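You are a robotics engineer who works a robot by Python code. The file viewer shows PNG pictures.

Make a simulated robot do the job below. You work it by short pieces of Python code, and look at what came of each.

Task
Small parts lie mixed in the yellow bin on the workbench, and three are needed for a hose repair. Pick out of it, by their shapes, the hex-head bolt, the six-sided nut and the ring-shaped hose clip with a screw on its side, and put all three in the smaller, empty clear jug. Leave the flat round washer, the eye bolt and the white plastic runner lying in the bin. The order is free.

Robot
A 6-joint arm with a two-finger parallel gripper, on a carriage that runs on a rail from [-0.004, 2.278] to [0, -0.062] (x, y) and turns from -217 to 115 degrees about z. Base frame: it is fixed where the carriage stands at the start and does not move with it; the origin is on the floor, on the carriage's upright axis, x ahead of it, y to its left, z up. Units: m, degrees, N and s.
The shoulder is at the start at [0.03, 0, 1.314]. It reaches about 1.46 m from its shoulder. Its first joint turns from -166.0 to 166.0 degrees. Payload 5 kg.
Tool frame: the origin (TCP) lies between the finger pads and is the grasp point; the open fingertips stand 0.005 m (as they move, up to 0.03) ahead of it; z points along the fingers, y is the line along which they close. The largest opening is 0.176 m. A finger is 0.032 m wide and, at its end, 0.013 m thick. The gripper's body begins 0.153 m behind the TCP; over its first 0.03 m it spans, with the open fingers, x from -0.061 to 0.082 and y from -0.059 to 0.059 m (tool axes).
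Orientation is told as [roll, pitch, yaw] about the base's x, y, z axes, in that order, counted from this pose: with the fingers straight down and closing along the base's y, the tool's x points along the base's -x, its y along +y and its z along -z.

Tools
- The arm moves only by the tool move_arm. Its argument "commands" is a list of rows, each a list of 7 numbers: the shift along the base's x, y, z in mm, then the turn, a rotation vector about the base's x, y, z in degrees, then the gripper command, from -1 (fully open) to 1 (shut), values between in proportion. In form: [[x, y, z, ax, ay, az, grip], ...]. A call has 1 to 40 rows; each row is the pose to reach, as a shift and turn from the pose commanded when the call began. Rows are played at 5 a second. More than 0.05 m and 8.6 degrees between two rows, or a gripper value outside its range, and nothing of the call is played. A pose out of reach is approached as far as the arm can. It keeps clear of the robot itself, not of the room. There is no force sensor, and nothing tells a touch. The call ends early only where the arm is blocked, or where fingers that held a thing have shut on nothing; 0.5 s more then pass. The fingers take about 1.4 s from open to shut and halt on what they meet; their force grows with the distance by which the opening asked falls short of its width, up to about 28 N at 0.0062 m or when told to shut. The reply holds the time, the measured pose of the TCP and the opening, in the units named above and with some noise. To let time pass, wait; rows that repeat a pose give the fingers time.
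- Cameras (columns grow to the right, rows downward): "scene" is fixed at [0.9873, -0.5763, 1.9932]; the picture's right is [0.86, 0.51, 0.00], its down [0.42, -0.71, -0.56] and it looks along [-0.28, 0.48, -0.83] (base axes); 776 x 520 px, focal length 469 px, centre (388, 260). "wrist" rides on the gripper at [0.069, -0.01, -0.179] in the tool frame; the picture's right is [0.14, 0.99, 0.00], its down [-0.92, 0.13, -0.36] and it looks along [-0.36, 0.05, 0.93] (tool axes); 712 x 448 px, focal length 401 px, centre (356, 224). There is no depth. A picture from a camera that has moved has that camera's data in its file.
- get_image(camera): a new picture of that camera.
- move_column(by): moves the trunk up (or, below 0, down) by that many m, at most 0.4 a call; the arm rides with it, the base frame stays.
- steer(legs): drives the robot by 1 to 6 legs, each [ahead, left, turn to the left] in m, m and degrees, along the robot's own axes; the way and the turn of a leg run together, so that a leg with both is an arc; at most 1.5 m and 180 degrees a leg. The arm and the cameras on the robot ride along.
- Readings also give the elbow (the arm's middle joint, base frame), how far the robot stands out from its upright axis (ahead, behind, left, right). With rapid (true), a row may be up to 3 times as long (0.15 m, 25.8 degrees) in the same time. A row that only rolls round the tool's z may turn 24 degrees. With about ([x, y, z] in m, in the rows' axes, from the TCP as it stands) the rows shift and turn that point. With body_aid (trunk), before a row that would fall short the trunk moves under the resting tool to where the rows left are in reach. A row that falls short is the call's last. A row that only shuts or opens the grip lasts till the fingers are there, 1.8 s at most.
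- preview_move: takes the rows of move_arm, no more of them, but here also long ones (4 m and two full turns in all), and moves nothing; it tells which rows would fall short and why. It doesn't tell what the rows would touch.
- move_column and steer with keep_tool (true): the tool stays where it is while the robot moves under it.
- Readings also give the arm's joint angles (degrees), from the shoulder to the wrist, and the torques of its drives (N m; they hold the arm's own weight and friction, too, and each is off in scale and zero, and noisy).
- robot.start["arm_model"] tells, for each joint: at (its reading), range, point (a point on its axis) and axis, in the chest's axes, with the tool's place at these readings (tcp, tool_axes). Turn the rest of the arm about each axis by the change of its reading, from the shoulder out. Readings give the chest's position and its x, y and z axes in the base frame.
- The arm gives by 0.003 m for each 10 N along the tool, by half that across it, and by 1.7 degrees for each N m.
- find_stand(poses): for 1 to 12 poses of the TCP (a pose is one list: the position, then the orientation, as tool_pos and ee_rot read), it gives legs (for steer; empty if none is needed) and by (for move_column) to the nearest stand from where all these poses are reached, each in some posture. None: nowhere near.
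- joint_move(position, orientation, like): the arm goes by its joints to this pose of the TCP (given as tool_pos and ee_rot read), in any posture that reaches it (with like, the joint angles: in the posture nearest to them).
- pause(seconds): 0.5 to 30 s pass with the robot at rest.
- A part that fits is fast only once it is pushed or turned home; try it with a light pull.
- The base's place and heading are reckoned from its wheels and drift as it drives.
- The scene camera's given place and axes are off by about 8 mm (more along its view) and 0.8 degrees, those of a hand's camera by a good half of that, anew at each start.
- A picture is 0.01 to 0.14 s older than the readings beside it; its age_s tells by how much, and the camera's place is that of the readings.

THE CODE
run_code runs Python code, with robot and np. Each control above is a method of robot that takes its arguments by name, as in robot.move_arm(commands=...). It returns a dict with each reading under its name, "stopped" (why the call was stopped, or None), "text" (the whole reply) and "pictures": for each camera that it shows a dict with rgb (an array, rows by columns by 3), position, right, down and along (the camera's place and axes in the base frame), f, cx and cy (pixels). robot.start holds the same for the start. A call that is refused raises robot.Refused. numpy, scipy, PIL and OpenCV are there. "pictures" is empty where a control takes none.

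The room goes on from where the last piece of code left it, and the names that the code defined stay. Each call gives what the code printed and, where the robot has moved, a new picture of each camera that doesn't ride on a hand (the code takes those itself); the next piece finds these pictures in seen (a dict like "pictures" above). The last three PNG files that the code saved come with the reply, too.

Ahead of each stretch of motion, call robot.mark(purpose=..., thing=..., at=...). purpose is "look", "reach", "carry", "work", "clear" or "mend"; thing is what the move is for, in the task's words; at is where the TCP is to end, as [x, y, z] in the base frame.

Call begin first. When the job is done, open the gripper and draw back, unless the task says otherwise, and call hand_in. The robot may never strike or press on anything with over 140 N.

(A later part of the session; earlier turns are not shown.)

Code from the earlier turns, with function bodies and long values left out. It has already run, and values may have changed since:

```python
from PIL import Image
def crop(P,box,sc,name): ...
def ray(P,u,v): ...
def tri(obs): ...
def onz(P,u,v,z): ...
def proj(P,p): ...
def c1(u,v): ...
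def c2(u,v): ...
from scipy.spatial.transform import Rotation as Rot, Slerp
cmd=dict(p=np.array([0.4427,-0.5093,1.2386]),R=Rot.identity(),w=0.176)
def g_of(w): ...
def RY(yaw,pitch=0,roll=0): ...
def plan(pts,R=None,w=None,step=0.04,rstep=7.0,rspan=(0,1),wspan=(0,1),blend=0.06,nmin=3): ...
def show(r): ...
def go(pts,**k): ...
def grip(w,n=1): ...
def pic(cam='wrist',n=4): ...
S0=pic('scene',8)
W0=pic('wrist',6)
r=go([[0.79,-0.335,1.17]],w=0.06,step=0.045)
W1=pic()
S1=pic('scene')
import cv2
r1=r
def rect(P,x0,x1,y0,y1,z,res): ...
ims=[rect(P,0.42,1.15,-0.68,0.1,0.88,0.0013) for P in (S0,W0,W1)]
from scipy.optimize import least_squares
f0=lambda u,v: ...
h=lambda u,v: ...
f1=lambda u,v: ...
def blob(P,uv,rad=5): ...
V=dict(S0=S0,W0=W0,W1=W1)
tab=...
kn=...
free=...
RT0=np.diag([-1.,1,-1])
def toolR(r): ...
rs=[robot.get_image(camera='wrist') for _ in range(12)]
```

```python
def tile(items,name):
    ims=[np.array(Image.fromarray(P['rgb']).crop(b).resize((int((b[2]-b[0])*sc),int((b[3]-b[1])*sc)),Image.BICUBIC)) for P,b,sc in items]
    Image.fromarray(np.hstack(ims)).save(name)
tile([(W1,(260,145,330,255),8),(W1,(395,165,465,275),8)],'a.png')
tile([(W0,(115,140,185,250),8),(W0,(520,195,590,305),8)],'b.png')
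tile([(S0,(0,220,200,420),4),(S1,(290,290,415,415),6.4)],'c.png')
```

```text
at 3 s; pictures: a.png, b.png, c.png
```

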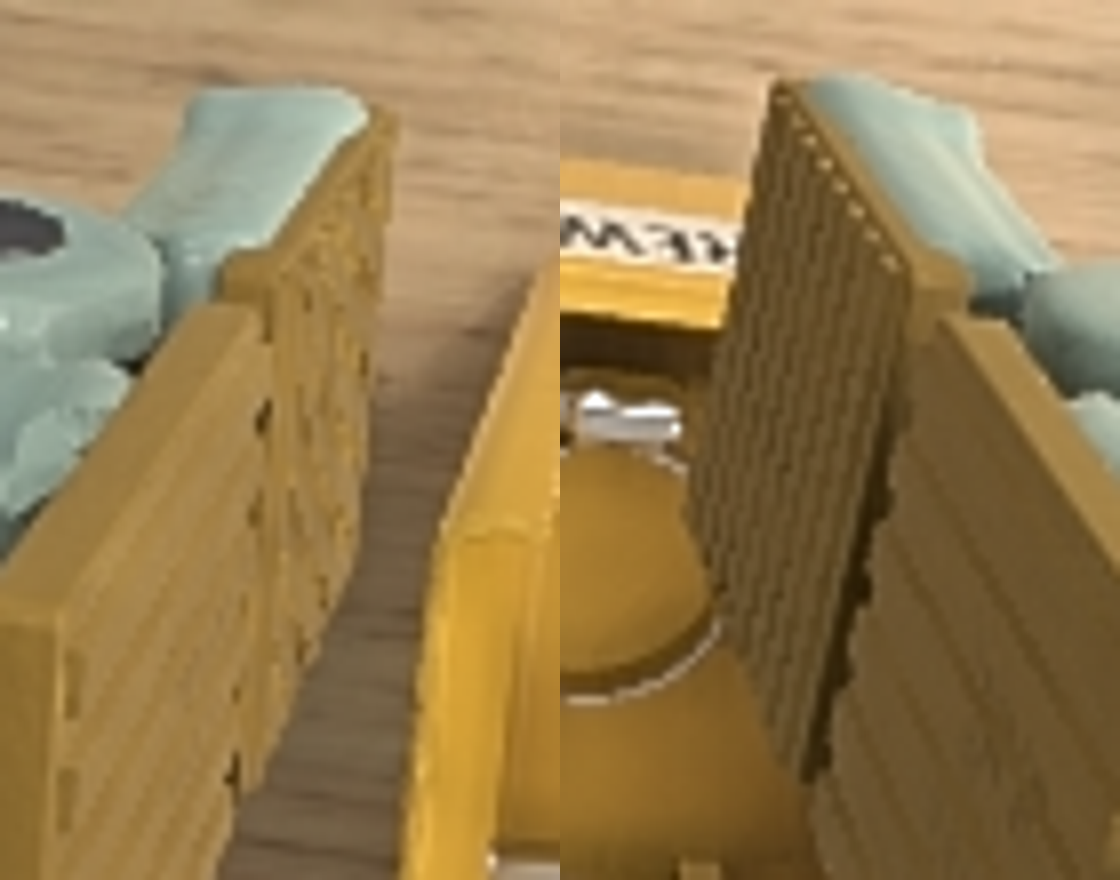

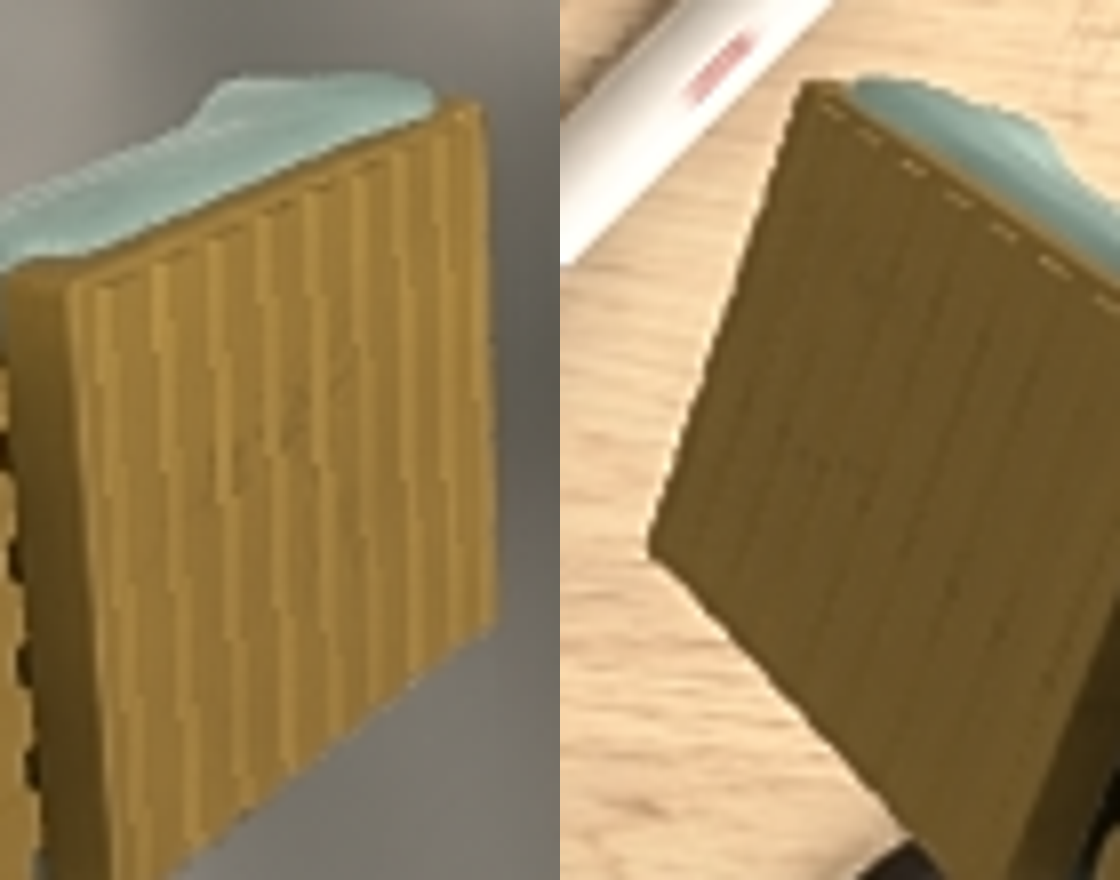

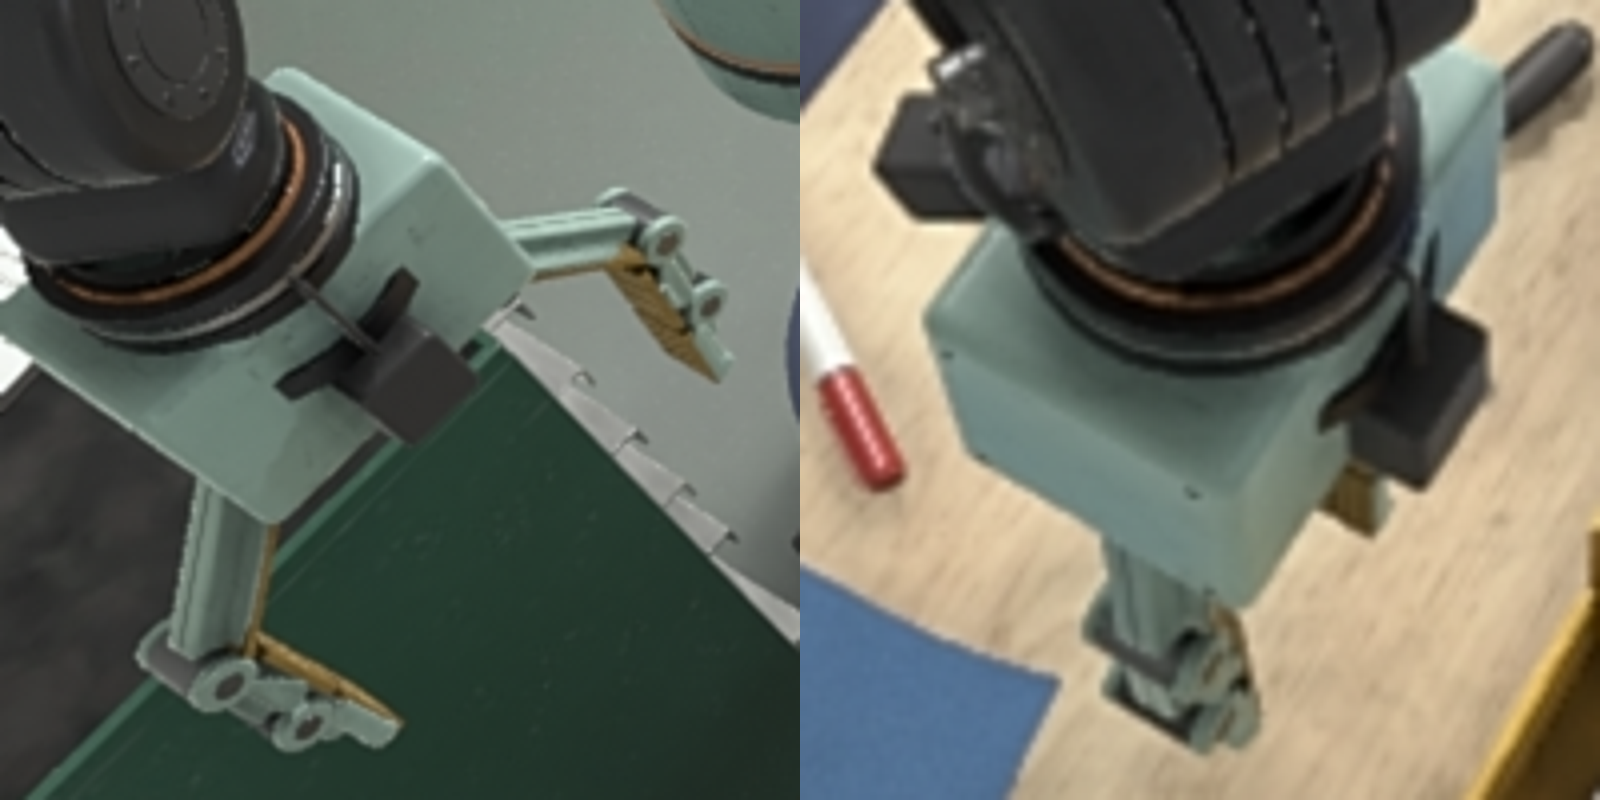

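```python
poses={'W0':(np.array(robot.start['tool_pos']),toolR(robot.start)),'W1':(np.array(r1['tool_pos']),toolR(r1))}
CT=np.array([0.069,-0.0098,-0.179]); 
_r=np.array([0.1373,0.9905,0.0]);_a=np.array([-0.3601,0.0499,0.9316]);_r/=np.linalg.norm(_r);_a-=_r*(_a@_r);_a/=np.linalg.norm(_a)
WT=dict(position=CT,right=_r,down=np.cross(_a,_r),along=_a,f=401.2,cx=356.,cy=224.)
def corr(P,e):
    Rc=np.array([P['right'],P['down'],P['along']]).T;Q=dict(P);Q['position']=P['position']+Rc@e[:3]
    R2=Rc@Rot.from_rotvec(e[3:6]).as_matrix();Q['right'],Q['down'],Q['along']=R2.T;Q['k']=e[6];Q['f']=P['f']*(1+e[7]);return Q
def proj(P,p):
    q=np.array(p)-P['position'];z=q@P['along'];x=(q@P['right'])/z;y=(q@P['down'])/z;s=1+P.get('k',0)*(x*x+y*y)
    return np.stack([P['cx']+P['f']*x*s,P['cy']+P['f']*y*s],-1)
def ray(P,u,v):
    xd=(u-P['cx'])/P['f'];yd=(v-P['cy'])/P['f'];x,y=xd,yd
    for _ in range(20):
        s=1+P.get('k',0)*(x*x+y*y);x,y=xd/s,yd/s
    d=P['along']+P['right']*x+P['down']*y;return np.array(P['position']),d/np.linalg.norm(d)
def rect(P,x0,x1,y0,y1,z,res):
    xs=np.arange(x0,x1,res)+res/2;ys=np.arange(y0,y1,res)+res/2
    X,Y=np.meshgrid(xs,ys,indexing='ij');uv=proj(P,np.stack([X,Y,np.full_like(X,z)],-1))-.5
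    return cv2.remap(P['rgb'],uv[...,0].astype('f4'),uv[...,1].astype('f4'),cv2.INTER_CUBIC)
pads=[(0.1762,[(1,-1,175.5,152.5),(-1,-1,177.25,217.75),(1,1,550.4,205.25),(-1,1,530.75,264)]),
      (0.0592,[(1,-1,310,159.1),(-1,-1,305,213.1),(1,1,421.6,175),(-1,1,410.25,228.75)])]
def BA(verbose=True,sk=0.05,sf=0.003):
    global EW,ES,ZT,C,PT,TIP
    tk=list(tab);fk=list(free);wv=[v for v in V if v[0]=='W']
    def un(x):
        i=0
        def t(n):
            nonlocal i;i+=n;return x[i-n:i]
        return t(8),t(8),t(1)[0],t(1)[0],t(len(pads)),t(len(pads)),t(6*len(wv)).reshape(-1,6),t(2*len(tk)).reshape(-1,2),t(3*len(fk)).reshape(-1,3)
    def cams(ew,es,pe): return {v:(corr(V[v],ew+np.r_[pe[wv.index(v)],0,0]) if v[0]=='W' else corr(V[v],es)) for v in V}
    def res(x):
        ew,es,z,hw,tz,dw,pe,tp,fp=un(x);C=cams(ew,es,pe);o=[]
        for k,p in zip(tk,tp):
            for v,uv in tab[k].items(): o+=list((proj(C[v],[*p,z+(0.001 if k in('TL','TR','BL','BR') else 0)])-uv)/0.4)
        for k,p in zip(fk,fp):
            for v,uv in free[k].items(): o+=list((proj(C[v],p)-uv)/0.5)
        T=corr(WT,ew)
        for (w,cs),z_,d in zip(pads,tz,dw):
            for sx,sy,u,v in cs:o+=list((proj(T,[sx*hw,sy*(w+d)/2,z_])-(u,v))/0.5)
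        p,R=poses['W0']
        for sy,uv in((-1,(100.75,400.5)),(1,(179,315.5))):o+=list((proj(C['S0'],p+R@[-hw,sy*(pads[0][0]+dw[0])/2,tz[0]])-uv)/0.8)
        o+=list(ew/np.r_[[.003]*3,[.006]*3,sk,sf]);o+=list(es/np.r_[.006,.006,.012,[.01]*3,sk,sf])
        o+=list((pe/np.r_[[.0004]*3,[.001]*3]).ravel());o+=list(dw/0.0006);o+=[(tz[0]-0.005)/0.0008,(hw-0.016)/0.002]
        return np.array(o)
    x0=np.r_[np.zeros(16),0.88,0.016,[0.02]*len(pads),np.zeros(len(pads)+6*len(wv)),np.ravel([onz(V[list(tab[k])[0]],*list(tab[k].values())[0],.88)[:2] for k in tk]),np.ravel([onz(V[list(free[k])[0]],*list(free[k].values())[0],.9) for k in fk])]
    s=least_squares(res,x0,x_scale=0.003,loss='soft_l1',f_scale=2);sd=np.sqrt(np.diag(np.linalg.inv(s.jac.T@s.jac)))
    EW,ES,ZT,hw,TIP,dw,pe,tp,fp=un(s.x);d=un(sd);C=cams(EW,ES,pe);PT=dict(zip(fk,fp))
    print('chi2',(s.fun**2).sum(),'dof',len(s.fun)-len(x0),'max',np.abs(s.fun).max());print('EW',EW,d[0]);print('ES',ES,d[1]);print('z',ZT,d[2],'hw',hw,'tips',TIP,d[4],dw)
    for k,p,e in zip(fk,fp,d[8]):print(k,p,e)
BA(sk=1e-5,sf=1e-5);BA()
```

```text
chi2 86.43347115363663 dof 59 max 5.057906882258152
EW [-0.0022  0.0025  0.004  -0.0083 -0.0032 -0.0041 -0.      0.    ] [0.0005 0.0005 0.001  0.0022 0.0022 0.0012 0.     0.    ]
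ES [ 0.0037 -0.0056  0.0079  0.0035 -0.0015  0.0092 -0.      0.    ] [0.0041 0.0033 0.0023 0.0031 0.0034 0.0022 0.     0.    ]
z 0.8984701786385816 0.0015180278626125176 hw 0.015714018420317315 tips [0.0049 0.0312] [0.0008 0.0011] [0.0002 0.0001]
nut [ 1.0016 -0.311   0.909 ] [0.0017 0.0011 0.0027]
washer [ 1.0472 -0.3255  0.9027] [0.0018 0.0011 0.0027]
eye [ 0.9414 -0.2905  0.9067] [0.0015 0.0011 0.0022]
label [ 0.8433 -0.3444  0.935 ] [0.0012 0.0009 0.0021]
label2 [ 0.8434 -0.3445  0.9604] [0.0012 0.0008 0.002 ]
chi2 83.41997702599875 dof 59 max 4.746882842360094
EW [-0.0022  0.0026  0.004  -0.0079 -0.0033 -0.0041 -0.0025  0.0003] [0.0005 0.0006 0.0011 0.0023 0.0022 0.0012 0.0038 0.0026]
ES [ 0.0039 -0.005   0.0101  0.004  -0.0018  0.0096 -0.007  -0.0001] [0.0042 0.0034 0.0051 0.0032 0.0036 0.0023 0.0108 0.0029]
z 0.8985679984532567 0.0015641040643023995 hw 0.015714374657627116 tips [0.0049 0.0312] [0.0008 0.0011] [0.0003 0.0001]
nut [ 1.0012 -0.311   0.9093] [0.0019 0.0011 0.0029]
washer [ 1.0469 -0.3255  0.9028] [0.002  0.0011 0.0028]
eye [ 0.9411 -0.2905  0.9069] [0.0016 0.0011 0.0023]
label [ 0.8433 -0.3444  0.9348] [0.0013 0.0009 0.0022]
label2 [ 0.8433 -0.3445  0.9602] [0.0012 0.0008 0.0021]
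at 3 s; pictures: none, as the robot has not moved
```

```python
BA(sk=1e-5,sf=1e-5)
T=corr(WT,EW)
def onx(P,u,v,x):
    o,d=ray(P,u,v);return o+d*(x-o[0])/d[0]
def ony(P,u,v,y):
    o,d=ray(P,u,v);return o+d*(y-o[1])/d[1]
def sym(a,b):
    o1,d1=ray(T,*a);o2,d2=ray(T,*b);M=np.array([1,-1,1]);
    return [ (x,onx(T,*a,x)[1:],onx(T,*b,x)[1:]) for x in (0.016,0.019)]
for n,a,b in [('big',h(421,428),h(1057,513)),('small',h(509,346),h(957,408)),('bigout',h(346,445),h(1126,545)),('smallout',h(457,357),h(1005,425)),('tipout',f1(320,83),f1(1137,200)),('pad1end',f1(368,186),f1(1092,292)),('pad2end',f1(232,402),f1(1262,545)),('proxout',h(350,515),h(1098,603)),('proxout2',h(50,896),h(1328,896))]:
    print(n,sym(a,b))
Sc=C['S0'];Wc=C['W1']
print('rim BR',tri([(Sc,*c1(717,868)),(Wc,*h(590,828))]),'rim BL',tri([(Sc,*c1(890,443)),(Wc,*h(863,856))]),'rim FR',tri([(Sc,*c1(73,480)),(Wc,*f1(475,360))]))
print('floor BL',tri([(Sc,*c1(797,535)),(Wc,*f1(970,1040))]),onz(Wc,*f1(970,1040),.902))
for n,uv,z in [('head',f1(961,698),.909),('headend',f1(975,698),.909),('tip',f1(741,674),.906),('cliptop-',f1(806,480),.912),('cliptop+x',f1(885,563),.912),('screwL',f1(851,378),.908),('screwR',f1(950,388),.908)]: print(n,onz(Wc,*uv,z))
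print('jug base',onz(Sc,*c2(480,643),.9),[onz(Sc,*c2(528,540),z) for z in (.98,1.0,1.02)])
print('lamp base',onz(Sc,*c2(250,790),.91),'edge',onz(Sc,*c2(752,370),.9),onz(Sc,*c2(510,985),.9))
Image.fromarray(np.hstack([rect(P,0.83,1.11,-0.38,-0.2,0.908,0.0003) for P in (Sc,Wc)])).save('a.png')
crop(S0,(545,155,625,235),12,'b.png')
```

```text
chi2 86.43347115363663 dof 59 max 5.057906882258152
EW [-0.0022  0.0025  0.004  -0.0083 -0.0032 -0.0041 -0.      0.    ] [0.0005 0.0005 0.001  0.0022 0.0022 0.0012 0.     0.    ]
ES [ 0.0037 -0.0056  0.0079  0.0035 -0.0015  0.0092 -0.      0.    ] [0.0041 0.0033 0.0023 0.0031 0.0034 0.0022 0.     0.    ]
z 0.8984701786385816 0.0015180278626125176 hw 0.015714018420317315 tips [0.0049 0.0312] [0.0008 0.0011] [0.0002 0.0001]
nut [ 1.0016 -0.311   0.909 ] [0.0017 0.0011 0.0027]
washer [ 1.0472 -0.3255  0.9027] [0.0018 0.0011 0.0027]
eye [ 0.9414 -0.2905  0.9067] [0.0015 0.0011 0.0022]
label [ 0.8433 -0.3444  0.935 ] [0.0012 0.0009 0.0021]
label2 [ 0.8434 -0.3445  0.9604] [0.0012 0.0008 0.002 ]
big [(0.016, array([-0.0503, -0.0605]), array([ 0.0505, -0.061 ])), (0.019, array([-0.0479, -0.0676]), array([ 0.0467, -0.068 ]))]
small [(0.016, array([-0.0489, -0.0099]), array([ 0.0487, -0.0102])), (0.019, array([-0.0466, -0.0201]), array([ 0.045 , -0.0204]))]
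bigout [(0.016, array([-0.0576, -0.0702]), array([ 0.0576, -0.0697])), (0.019, array([-0.0548, -0.0767]), array([ 0.0534, -0.0762]))]
smallout [(0.016, array([-0.0561, -0.0224]), array([ 0.0568, -0.0178])), (0.019, array([-0.0534, -0.0318]), array([ 0.0526, -0.0275]))]
tipout [(0.016, array([-0.0426,  0.0266]), array([0.0424, 0.0254])), (0.019, array([-0.0407,  0.0142]), array([0.0391, 0.0131]))]
pad1end [(0.016, array([-0.0325, -0.0081]), array([ 0.0309, -0.0101])), (0.019, array([-0.0312, -0.0184]), array([ 0.0283, -0.0203]))]
pad2end [(0.016, array([-0.0333, -0.0597]), array([ 0.0322, -0.0609])), (0.019, array([-0.0319, -0.0669]), array([ 0.0295, -0.068 ]))]
proxout [(0.016, array([-0.0488, -0.0899]), array([ 0.0447, -0.0883])), (0.019, array([-0.0465, -0.0952]), array([ 0.0413, -0.0937]))]
proxout2 [(0.016, array([-0.0456, -0.1409]), array([ 0.0443, -0.1303])), (0.019, array([-0.0435, -0.1431]), array([ 0.0409, -0.1332]))]
rim BR (array([ 1.0791, -0.3642,  1.022 ]), [0.0002, 0.0002]) rim BL (array([ 1.0777, -0.2162,  1.0224]), [0.0004, 0.0004]) rim FR (array([ 0.8471, -0.3652,  1.0235]), [0.0006, 0.0006])
floor BL (array([ 1.0721, -0.2201,  0.8982]), [0.0003, 0.0003]) [ 1.0692 -0.2208  0.902 ]
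head [ 0.9619 -0.2448  0.909 ]
headend [ 0.9614 -0.2413  0.909 ]
tip [ 0.9645 -0.2993  0.906 ]
cliptop- [ 0.908  -0.2925  0.912 ]
cliptop+x [ 0.9267 -0.2704  0.912 ]
screwL [ 0.8827 -0.2858  0.908 ]
screwR [ 0.8819 -0.2626  0.908 ]
jug base [1.0121 0.4971 0.9   ] [array([1.0103, 0.5176, 0.98  ]), array([1.0098, 0.4961, 1.    ]), array([1.0093, 0.4746, 1.02  ])]
lamp base [0.924  0.2985 0.91  ] edge [1.1043 0.8498 0.9   ] [1.1092 0.2482 0.9   ]
at 3 s; pictures: a.png, b.png
```

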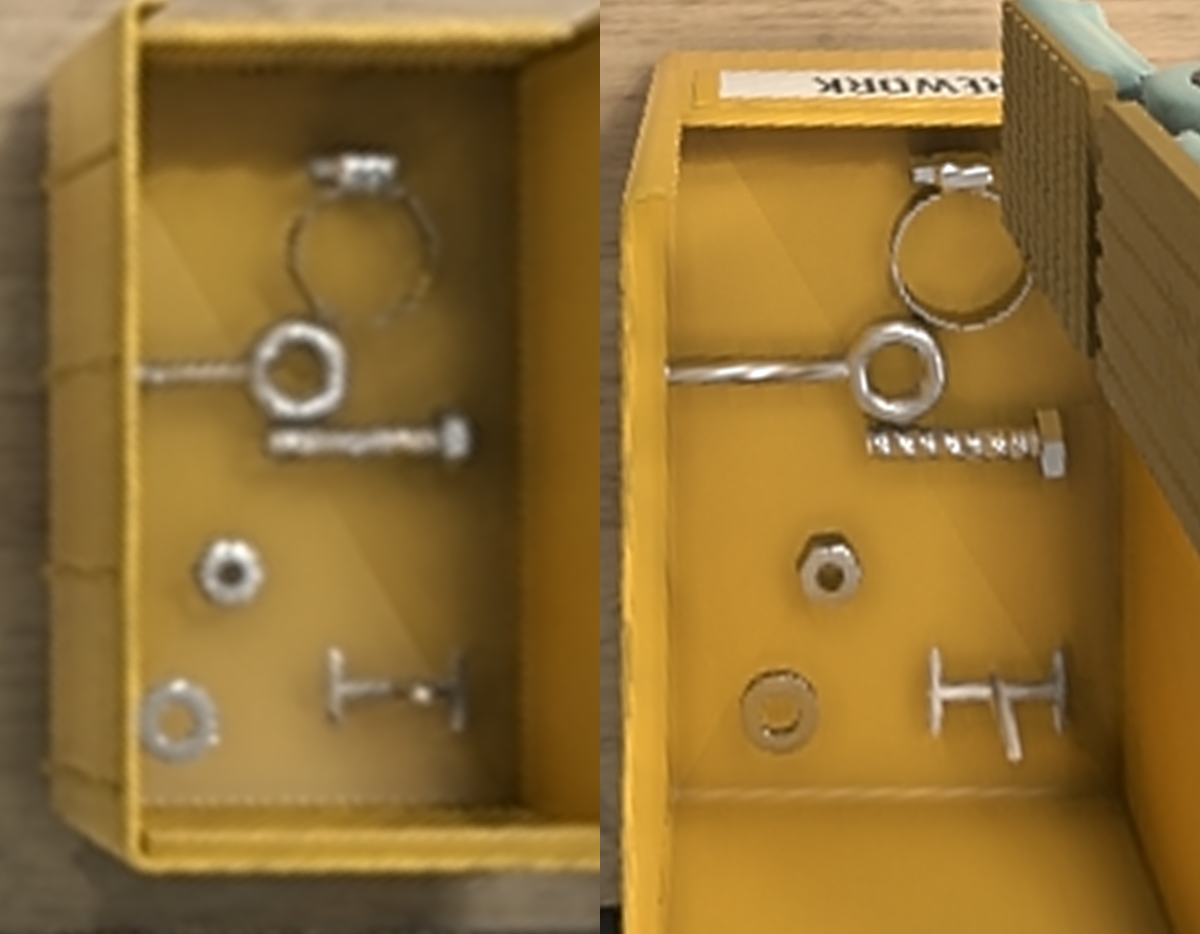

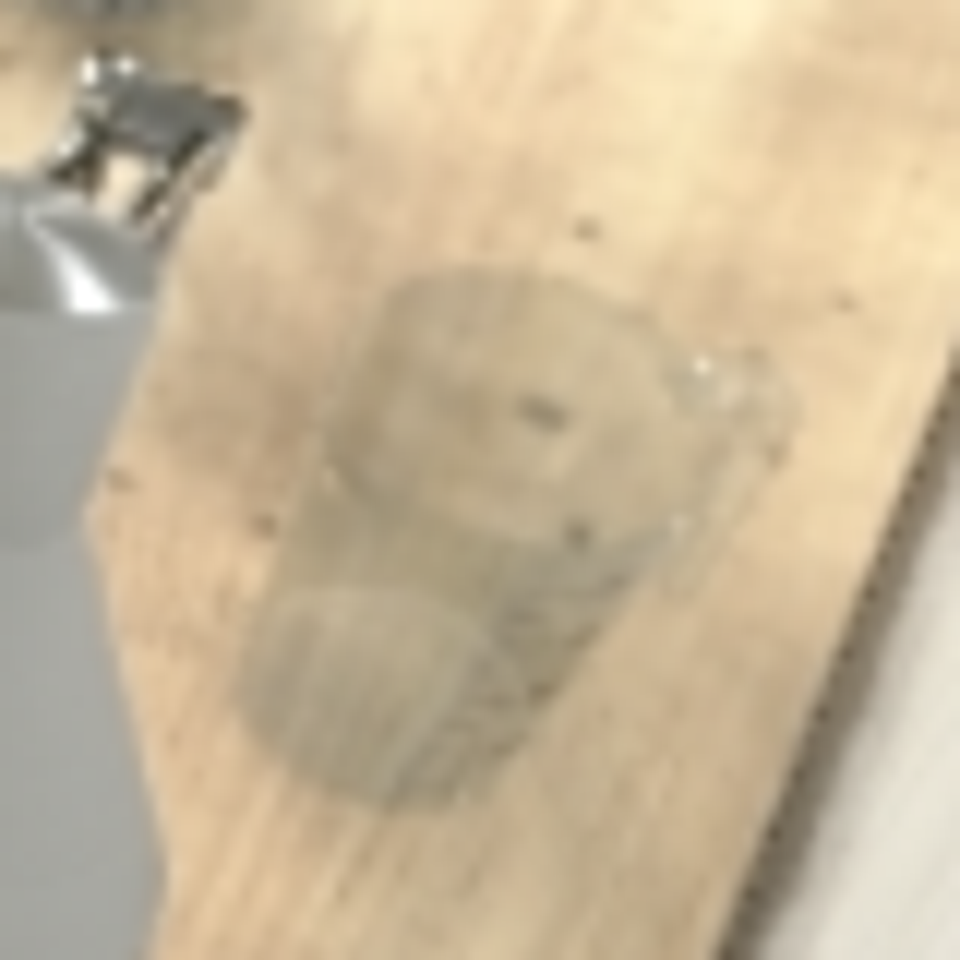

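```python
robot.mark(purpose='reach',thing='hose clip',at=[0.9065,-0.2883,0.934])
r2=go([[0.9065,-0.2883,1.10],[0.9065,-0.2883,0.965]],w=0.024,wspan=(0,0.55),step=0.035,blend=0.05)
W2=pic();S2=pic('scene')
crop(W2,(0,0,712,448),2,'a.png');crop(W2,(280,130,480,290),7,'b.png')
```

```text
{'stopped': None, 'clock': 5.9, 'tool_pos': [0.9051, -0.2866, 0.964], 'ee_rot': [0.1, 0.3, 0.1], 'grip_width': 0.0237, 'joint angles': [18.1, 58.3, 0.0, 79.8, 0.0, 42.2, -18.2], 'joint torques': [1.53, -76.3, 0.0, -18.13, -0.09, 0.16, 0.14]}
at 6 s; pictures: scene, a.png, b.png
```

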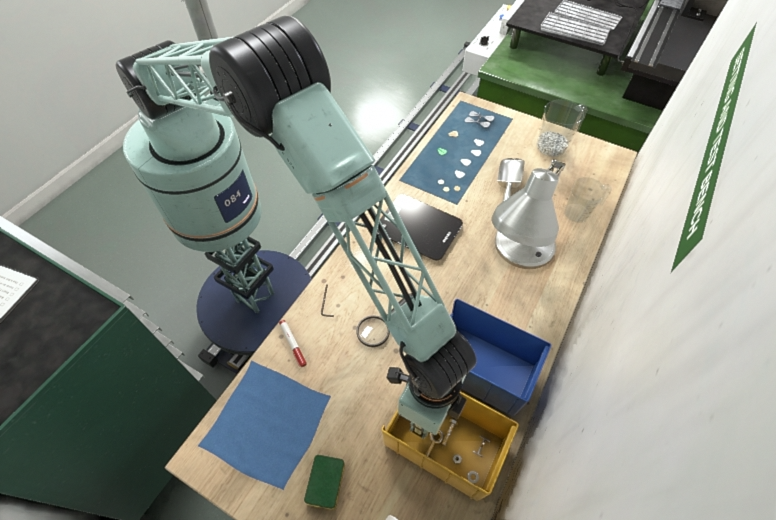

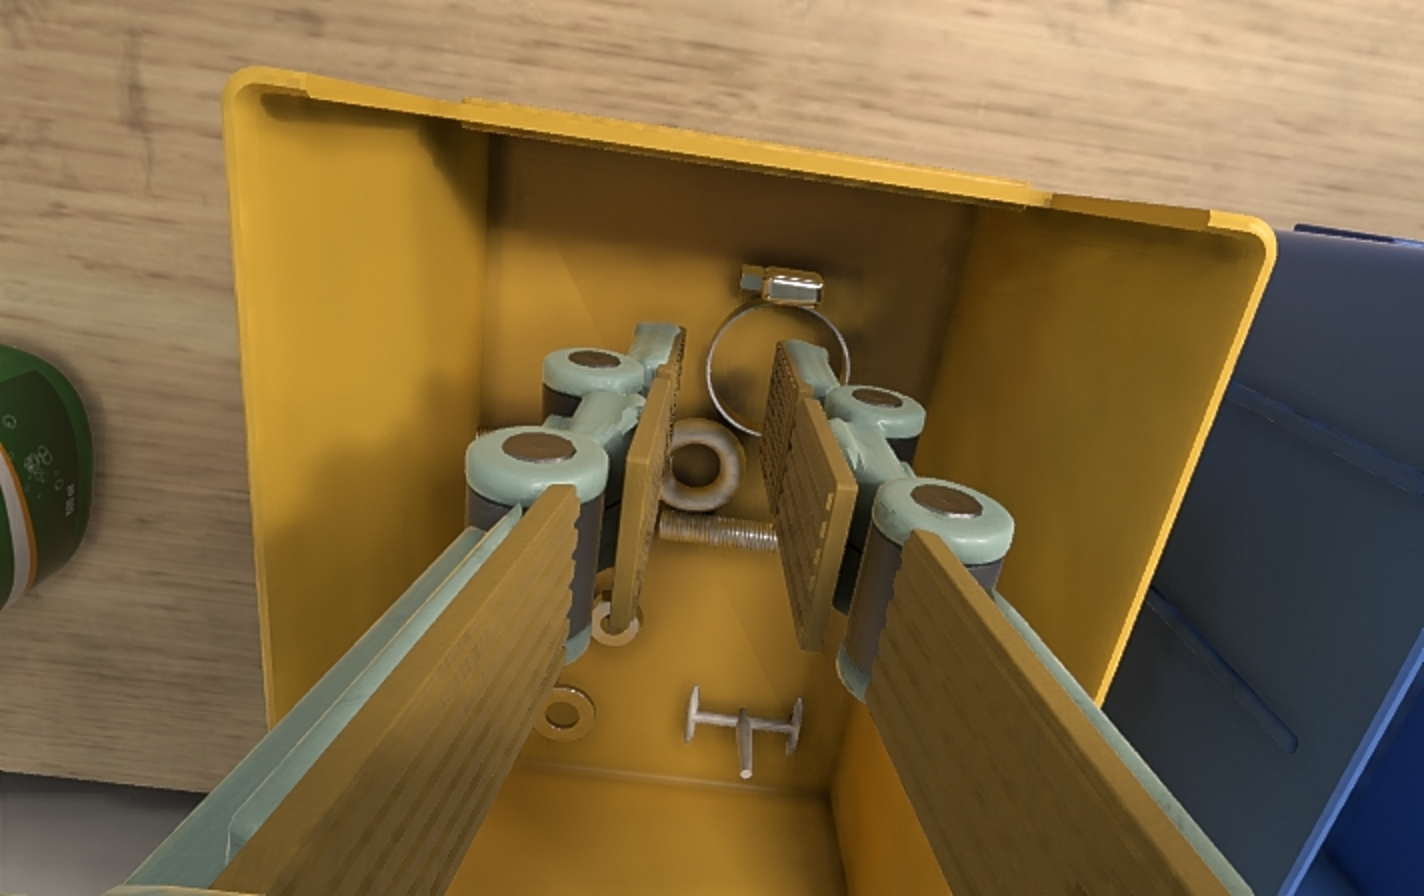

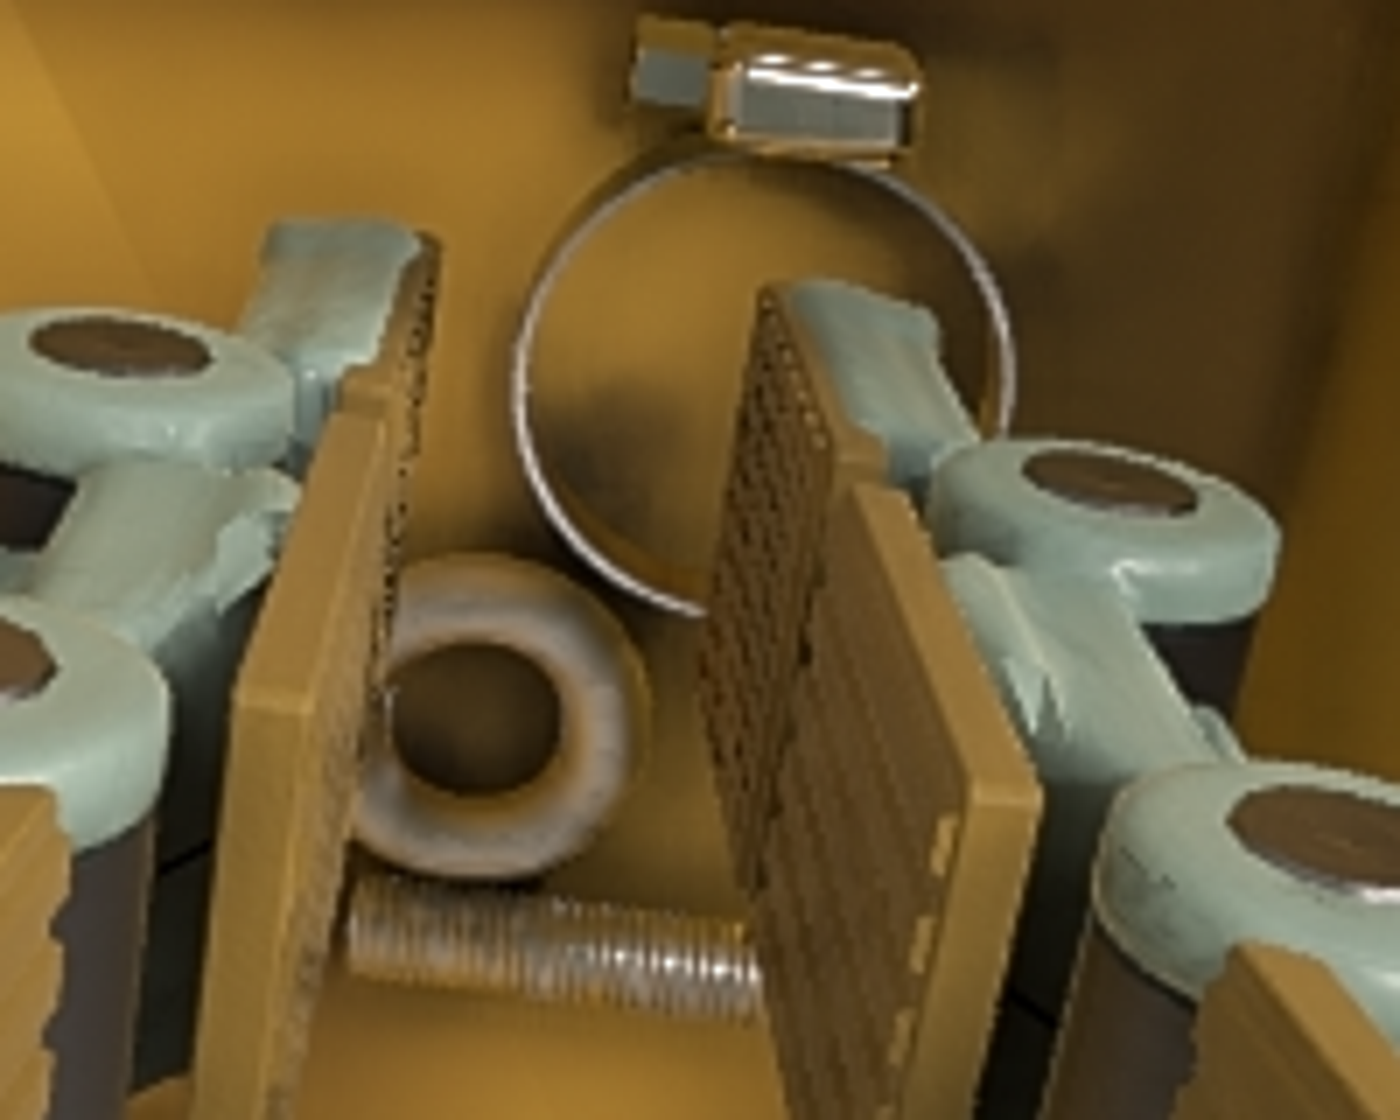

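```python
f2=lambda u,v:(280+u/7,130+v/7)
V['W2']=W2
free['nut']['W2']=h(615.5,624);free['washer']['W2']=h(563,713);free['eye']['W2']=f2(477,718)
free['peg']=dict(W2=h(746,774),W1=f1(852,1001),S0=c1(682,561))
pads.append((0.0237,[(1,-1,*f2(442,236)),(1,1,*f2(759,284)),(-1,1,*f2(698,660))]))
BA(sk=1e-5,sf=1e-5)
def circ(pts):
    p=np.array(pts)[:,:2];A=np.c_[2*p,np.ones(len(p))];s=np.linalg.lstsq(A,(p**2).sum(1),rcond=None)[0];return s[:2],np.sqrt(s[2]+s[:2]@s[:2])
ring2=[f2(*p) for p in [(520,400),(545,505),(610,578),(695,611),(560,255),(650,180),(880,180),(965,250),(1008,370)]]
ring1=[f1(*p) for p in [(808,480),(825,528),(885,562),(940,552),(972,522),(825,430),(865,403)]]
for z in (.908,.911,.914): print(z,circ([onz(C['W2'],*p,z) for p in ring2]),circ([onz(C['W1'],*p,z) for p in ring1]))
def foot(P,p,yaw,w,z,name,half=0.05,res=0.000125):
    x0,y0=p[0]-half,p[1]-half;im=rect(P,x0,x0+2*half,y0,y0+2*half,z,res).copy();c,s=np.cos(np.radians(yaw)),np.sin(np.radians(yaw))
    for sg in(-1,1):
        q=np.array([[-.016,sg*w/2],[.016,sg*w/2],[.016,sg*(w/2+.013)],[-.016,sg*(w/2+.013)]])@np.array([[c,s],[-s,c]])+np.array(p[:2])
        cv2.polylines(im,[np.round(np.c_[(q[:,1]-y0)/res,(q[:,0]-x0)/res]).astype(np.int32)],True,(255,0,0),1)
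    Image.fromarray(im).save(name)
foot(C['W2'],[0.9065,-0.2883],0,0.024,0.911,'a.png')
def toolpose(P):
    R=np.array([P['right'],P['down'],P['along']]).T@np.array([WT['right'],WT['down'],WT['along']]);return P['position']-R@CT,Rot.from_matrix(R@RT0).as_euler('xyz',degrees=True)
print(toolpose(W0),toolpose(W1),toolpose(W2))
```

```text
chi2 96.3794761183238 dof 73 max 5.0594119005887705
EW [-0.0025  0.0025  0.0041 -0.0081 -0.0017 -0.0042 -0.     -0.    ] [0.0004 0.0005 0.0009 0.0017 0.0018 0.0013 0.     0.    ]
ES [ 0.0031 -0.0055  0.0075  0.0043 -0.0009  0.0081 -0.      0.    ] [0.004  0.0031 0.002  0.0029 0.0034 0.002  0.     0.    ]
z 0.8981298627487124 0.0014344358080255611 hw 0.01563148702814024 tips [0.0049 0.0312 0.0308] [0.0008 0.0011 0.0011] [0.0002 0.0001 0.0004]
nut [ 1.0022 -0.3094  0.9085] [0.0014 0.0006 0.0023]
washer [ 1.0472 -0.3247  0.9029] [0.0015 0.0006 0.002 ]
eye [ 0.9409 -0.2898  0.9069] [0.001  0.0006 0.002 ]
label [ 0.8433 -0.3436  0.9347] [0.001  0.0007 0.0021]
label2 [ 0.8434 -0.3438  0.9601] [0.001  0.0006 0.002 ]
peg [ 1.0373 -0.2596  0.9335] [0.0015 0.0007 0.002 ]
0.908 (array([ 0.9067, -0.2698]), np.float64(0.02102585526431663)) (array([ 0.9066, -0.2695]), np.float64(0.021465030585971545))
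0.911 (array([ 0.9059, -0.2702]), np.float64(0.020755953766054238)) (array([ 0.9053, -0.2701]), np.float64(0.021317567564984034))
0.914 (array([ 0.9051, -0.2705]), np.float64(0.020486052267766463)) (array([ 0.9041, -0.2706]), np.float64(0.021170104543955674))
(array([ 0.4417, -0.5086,  1.2376]), array([-0.1045,  0.0175,  0.0098])) (array([ 0.7907, -0.3348,  1.1686]), array([ 0.0011,  0.0044, -0.1345])) (array([ 0.9066, -0.2863,  0.9653]), array([0.125 , 0.3562, 0.1825]))
at 6 s; pictures: a.png
```

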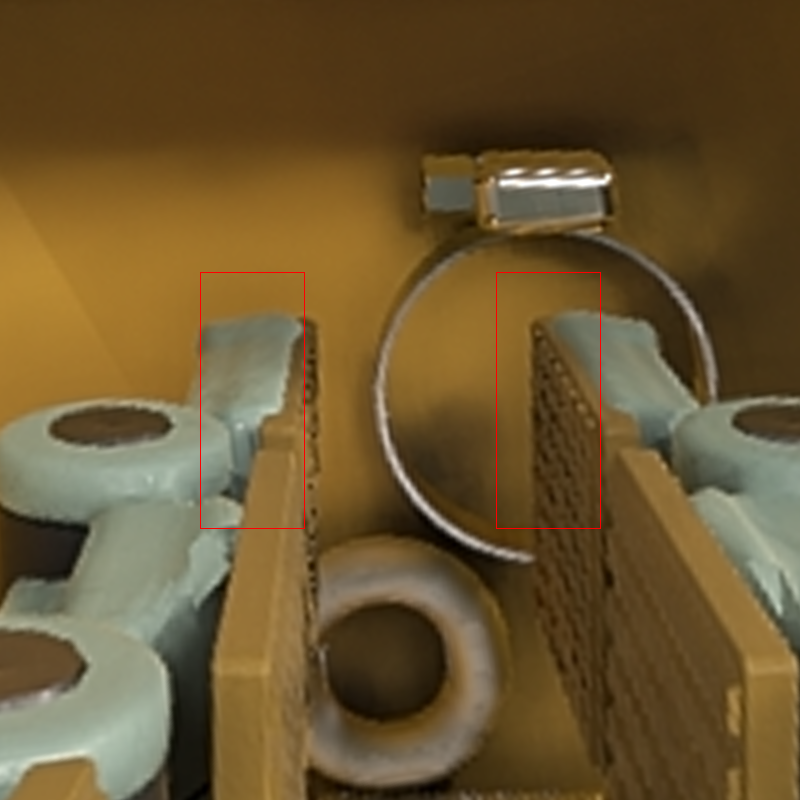

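```python
robot.mark(purpose='reach',thing='hose clip',at=[0.9056,-0.288,0.934])
def go(pts,end_w=None,**k):
    rows,new=plan(pts,**k)
    if end_w is not None: rows.append(rows[-1][:6]+[g_of(end_w)]);new['w']=end_w
    r=robot.move_arm(commands=rows); show(r)
    if r['stopped']: print(r['text'])
    cmd.update(new); return r
r3=go([[0.9058,-0.2893,0.934]],step=0.011,end_w=0.0)
W3=pic();print(toolpose(W3));print(r3['text'])
crop(W3,(280,130,480,290),6,'b.png')
```

```text
{'stopped': None, 'clock': 7.8, 'tool_pos': [0.905, -0.2885, 0.9319], 'ee_rot': [0.1, 0.3, 0.1], 'grip_width': 0.0115, 'joint angles': [18.2, 60.3, 0.0, 79.6, 0.0, 40.5, -18.3], 'joint torques': [1.78, -74.66, -0.59, -19.05, 0.03, 0.18, -0.04]}
(array([ 0.9053, -0.2883,  0.9339]), array([0.1049, 0.4389, 0.1608]))
clock: 7.8
tool_pos: [0.905, -0.2885, 0.9319]
ee_rot: [0.1, 0.3, 0.1]
grip_width: 0.0115
joint angles: [18.2, 60.3, 0.0, 79.6, 0.0, 40.5, -18.3]
joint torques: [1.78, -74.66, -0.59, -19.05, 0.03, 0.18, -0.04]
elbow: [0.5869, -0.1813, 1.5973]
joints allow a turn about the tool's z of: [190.0, -150.0]
trunk travel left (down, up): [-0.281, 0.069]
robot x, y, heading: [-0.0031, -0.0012, 0.0]
stands out: [0.976, 0.247, 2.508, 0.35]
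chest position: [-0.001, -0.0009, 1.3138]
chest axes: [[1.0, 0.0, 0.0], [0.0, 1.0, 0.0], [0.0, 0.0, 1.0]]
at 8 s; pictures: scene, b.png
```

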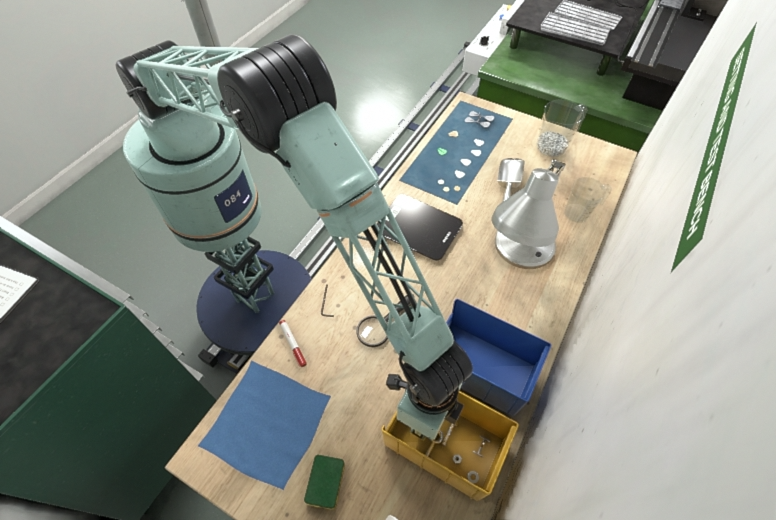

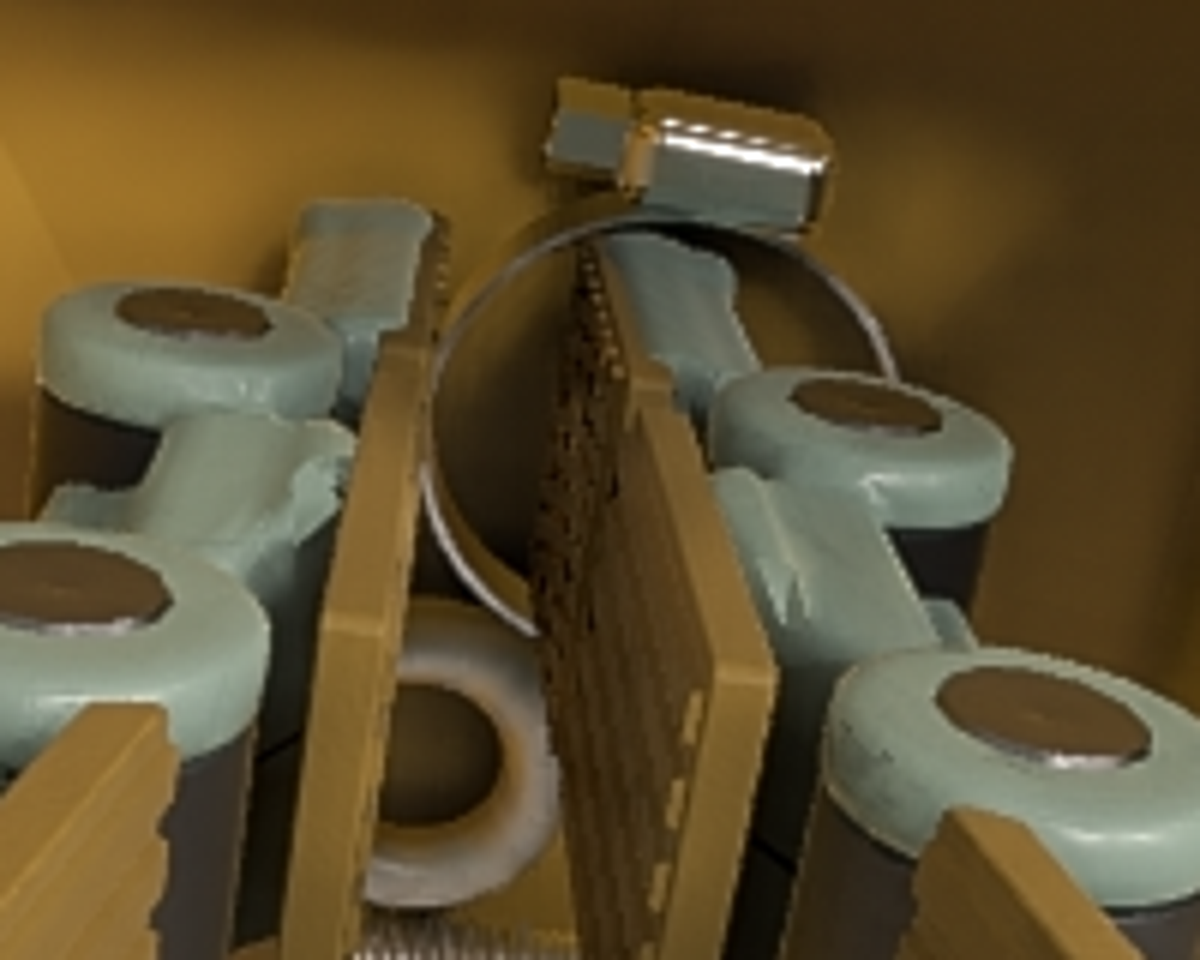

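```python
robot.mark(purpose='carry',thing='hose clip',at=[1.011,0.487,1.005])
r4=go([[0.9058,-0.2893,1.075]],step=0.03)
W4=pic();print(toolpose(W4))
tile([(W3,(280,130,480,290),4),(W4,(280,130,480,290),4)],'b.png');crop(W4,(0,0,712,448),2,'a.png')
```

```text
{'stopped': None, 'clock': 9.8, 'tool_pos': [0.9053, -0.2882, 1.0754], 'ee_rot': [0.0, 0.1, 0.1], 'grip_width': 0.0088, 'joint angles': [18.3, 51.6, 0.0, 79.3, 0.0, 49.2, -18.4], 'joint torques': [1.04, -72.97, -0.08, -20.46, 0.24, 0.09, -0.17]}
(array([ 0.9056, -0.2888,  1.0762]), array([0.0321, 0.2057, 0.2513]))
at 10 s; pictures: scene, b.png, a.png
```

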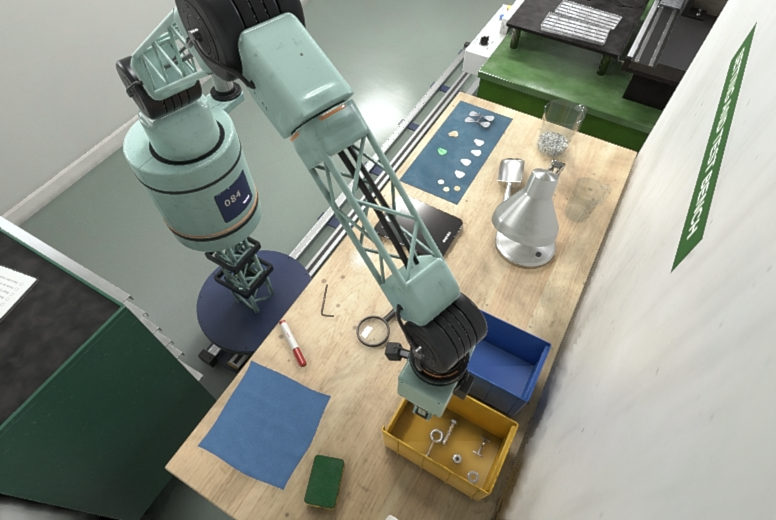

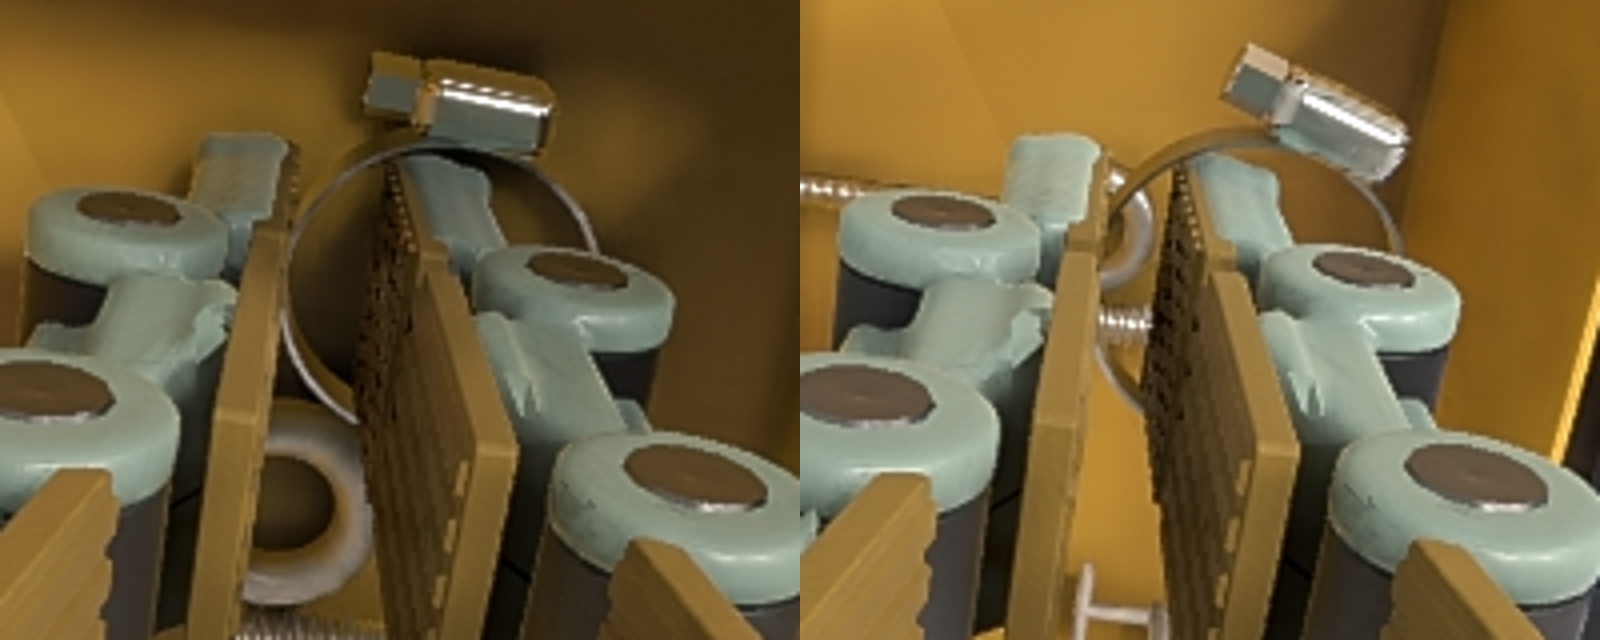

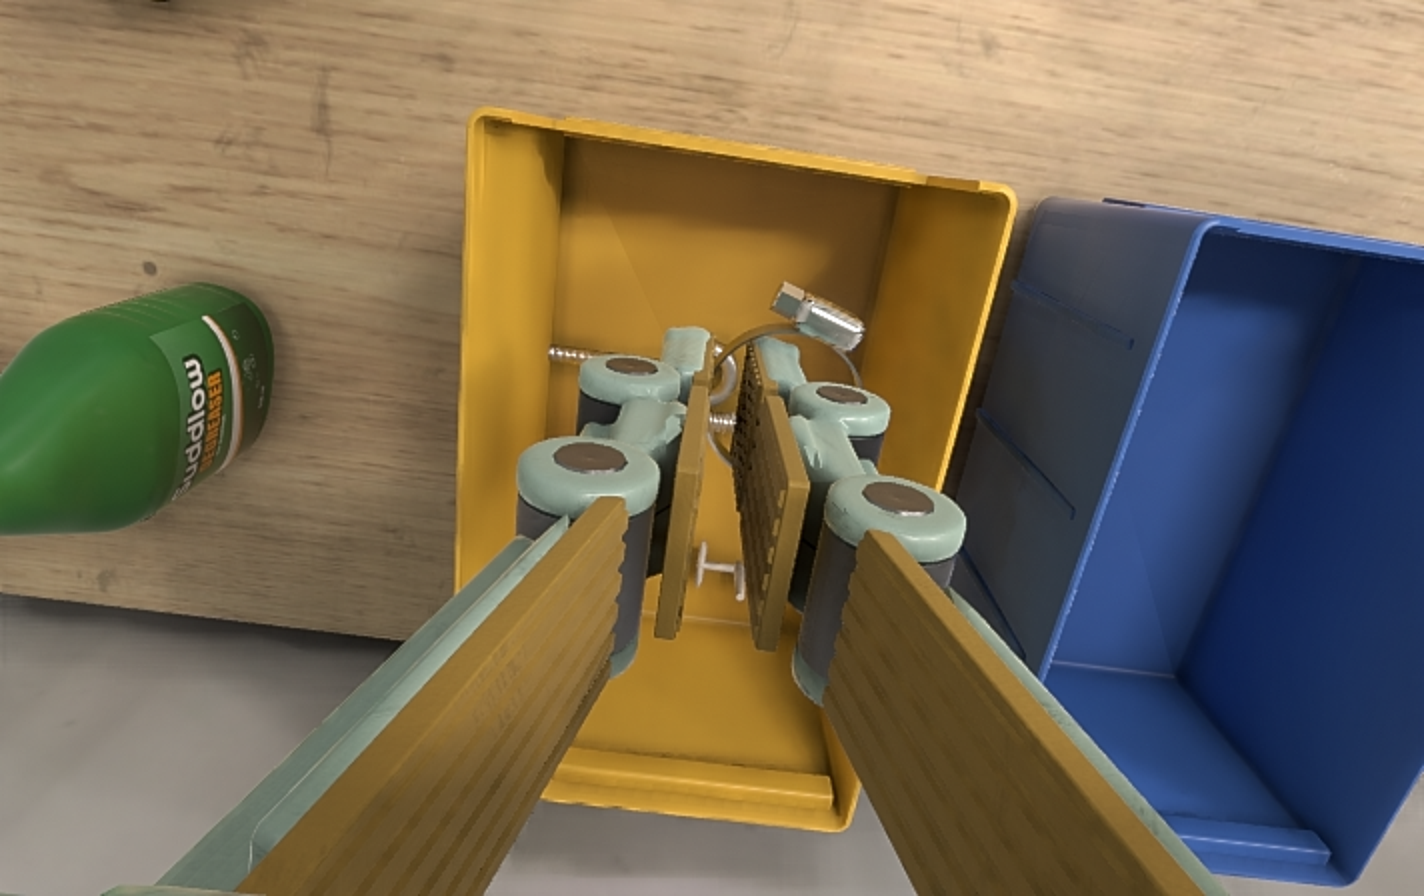

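```python
import time
time.sleep(1.5)
q=robot.get_image(camera='wrist');print(q['text'],q['taken'])
W5=pic()
tile([(W4,(325,135,445,245),7),(W5,(325,135,445,245),7)],'b.png')
print(np.abs(W5['rgb'][135:245,325:445].astype(float)-W4['rgb'][135:245,325:445]).mean())
```

```text
taken 
1.6837878787878788
at 10 s; pictures: b.png
```

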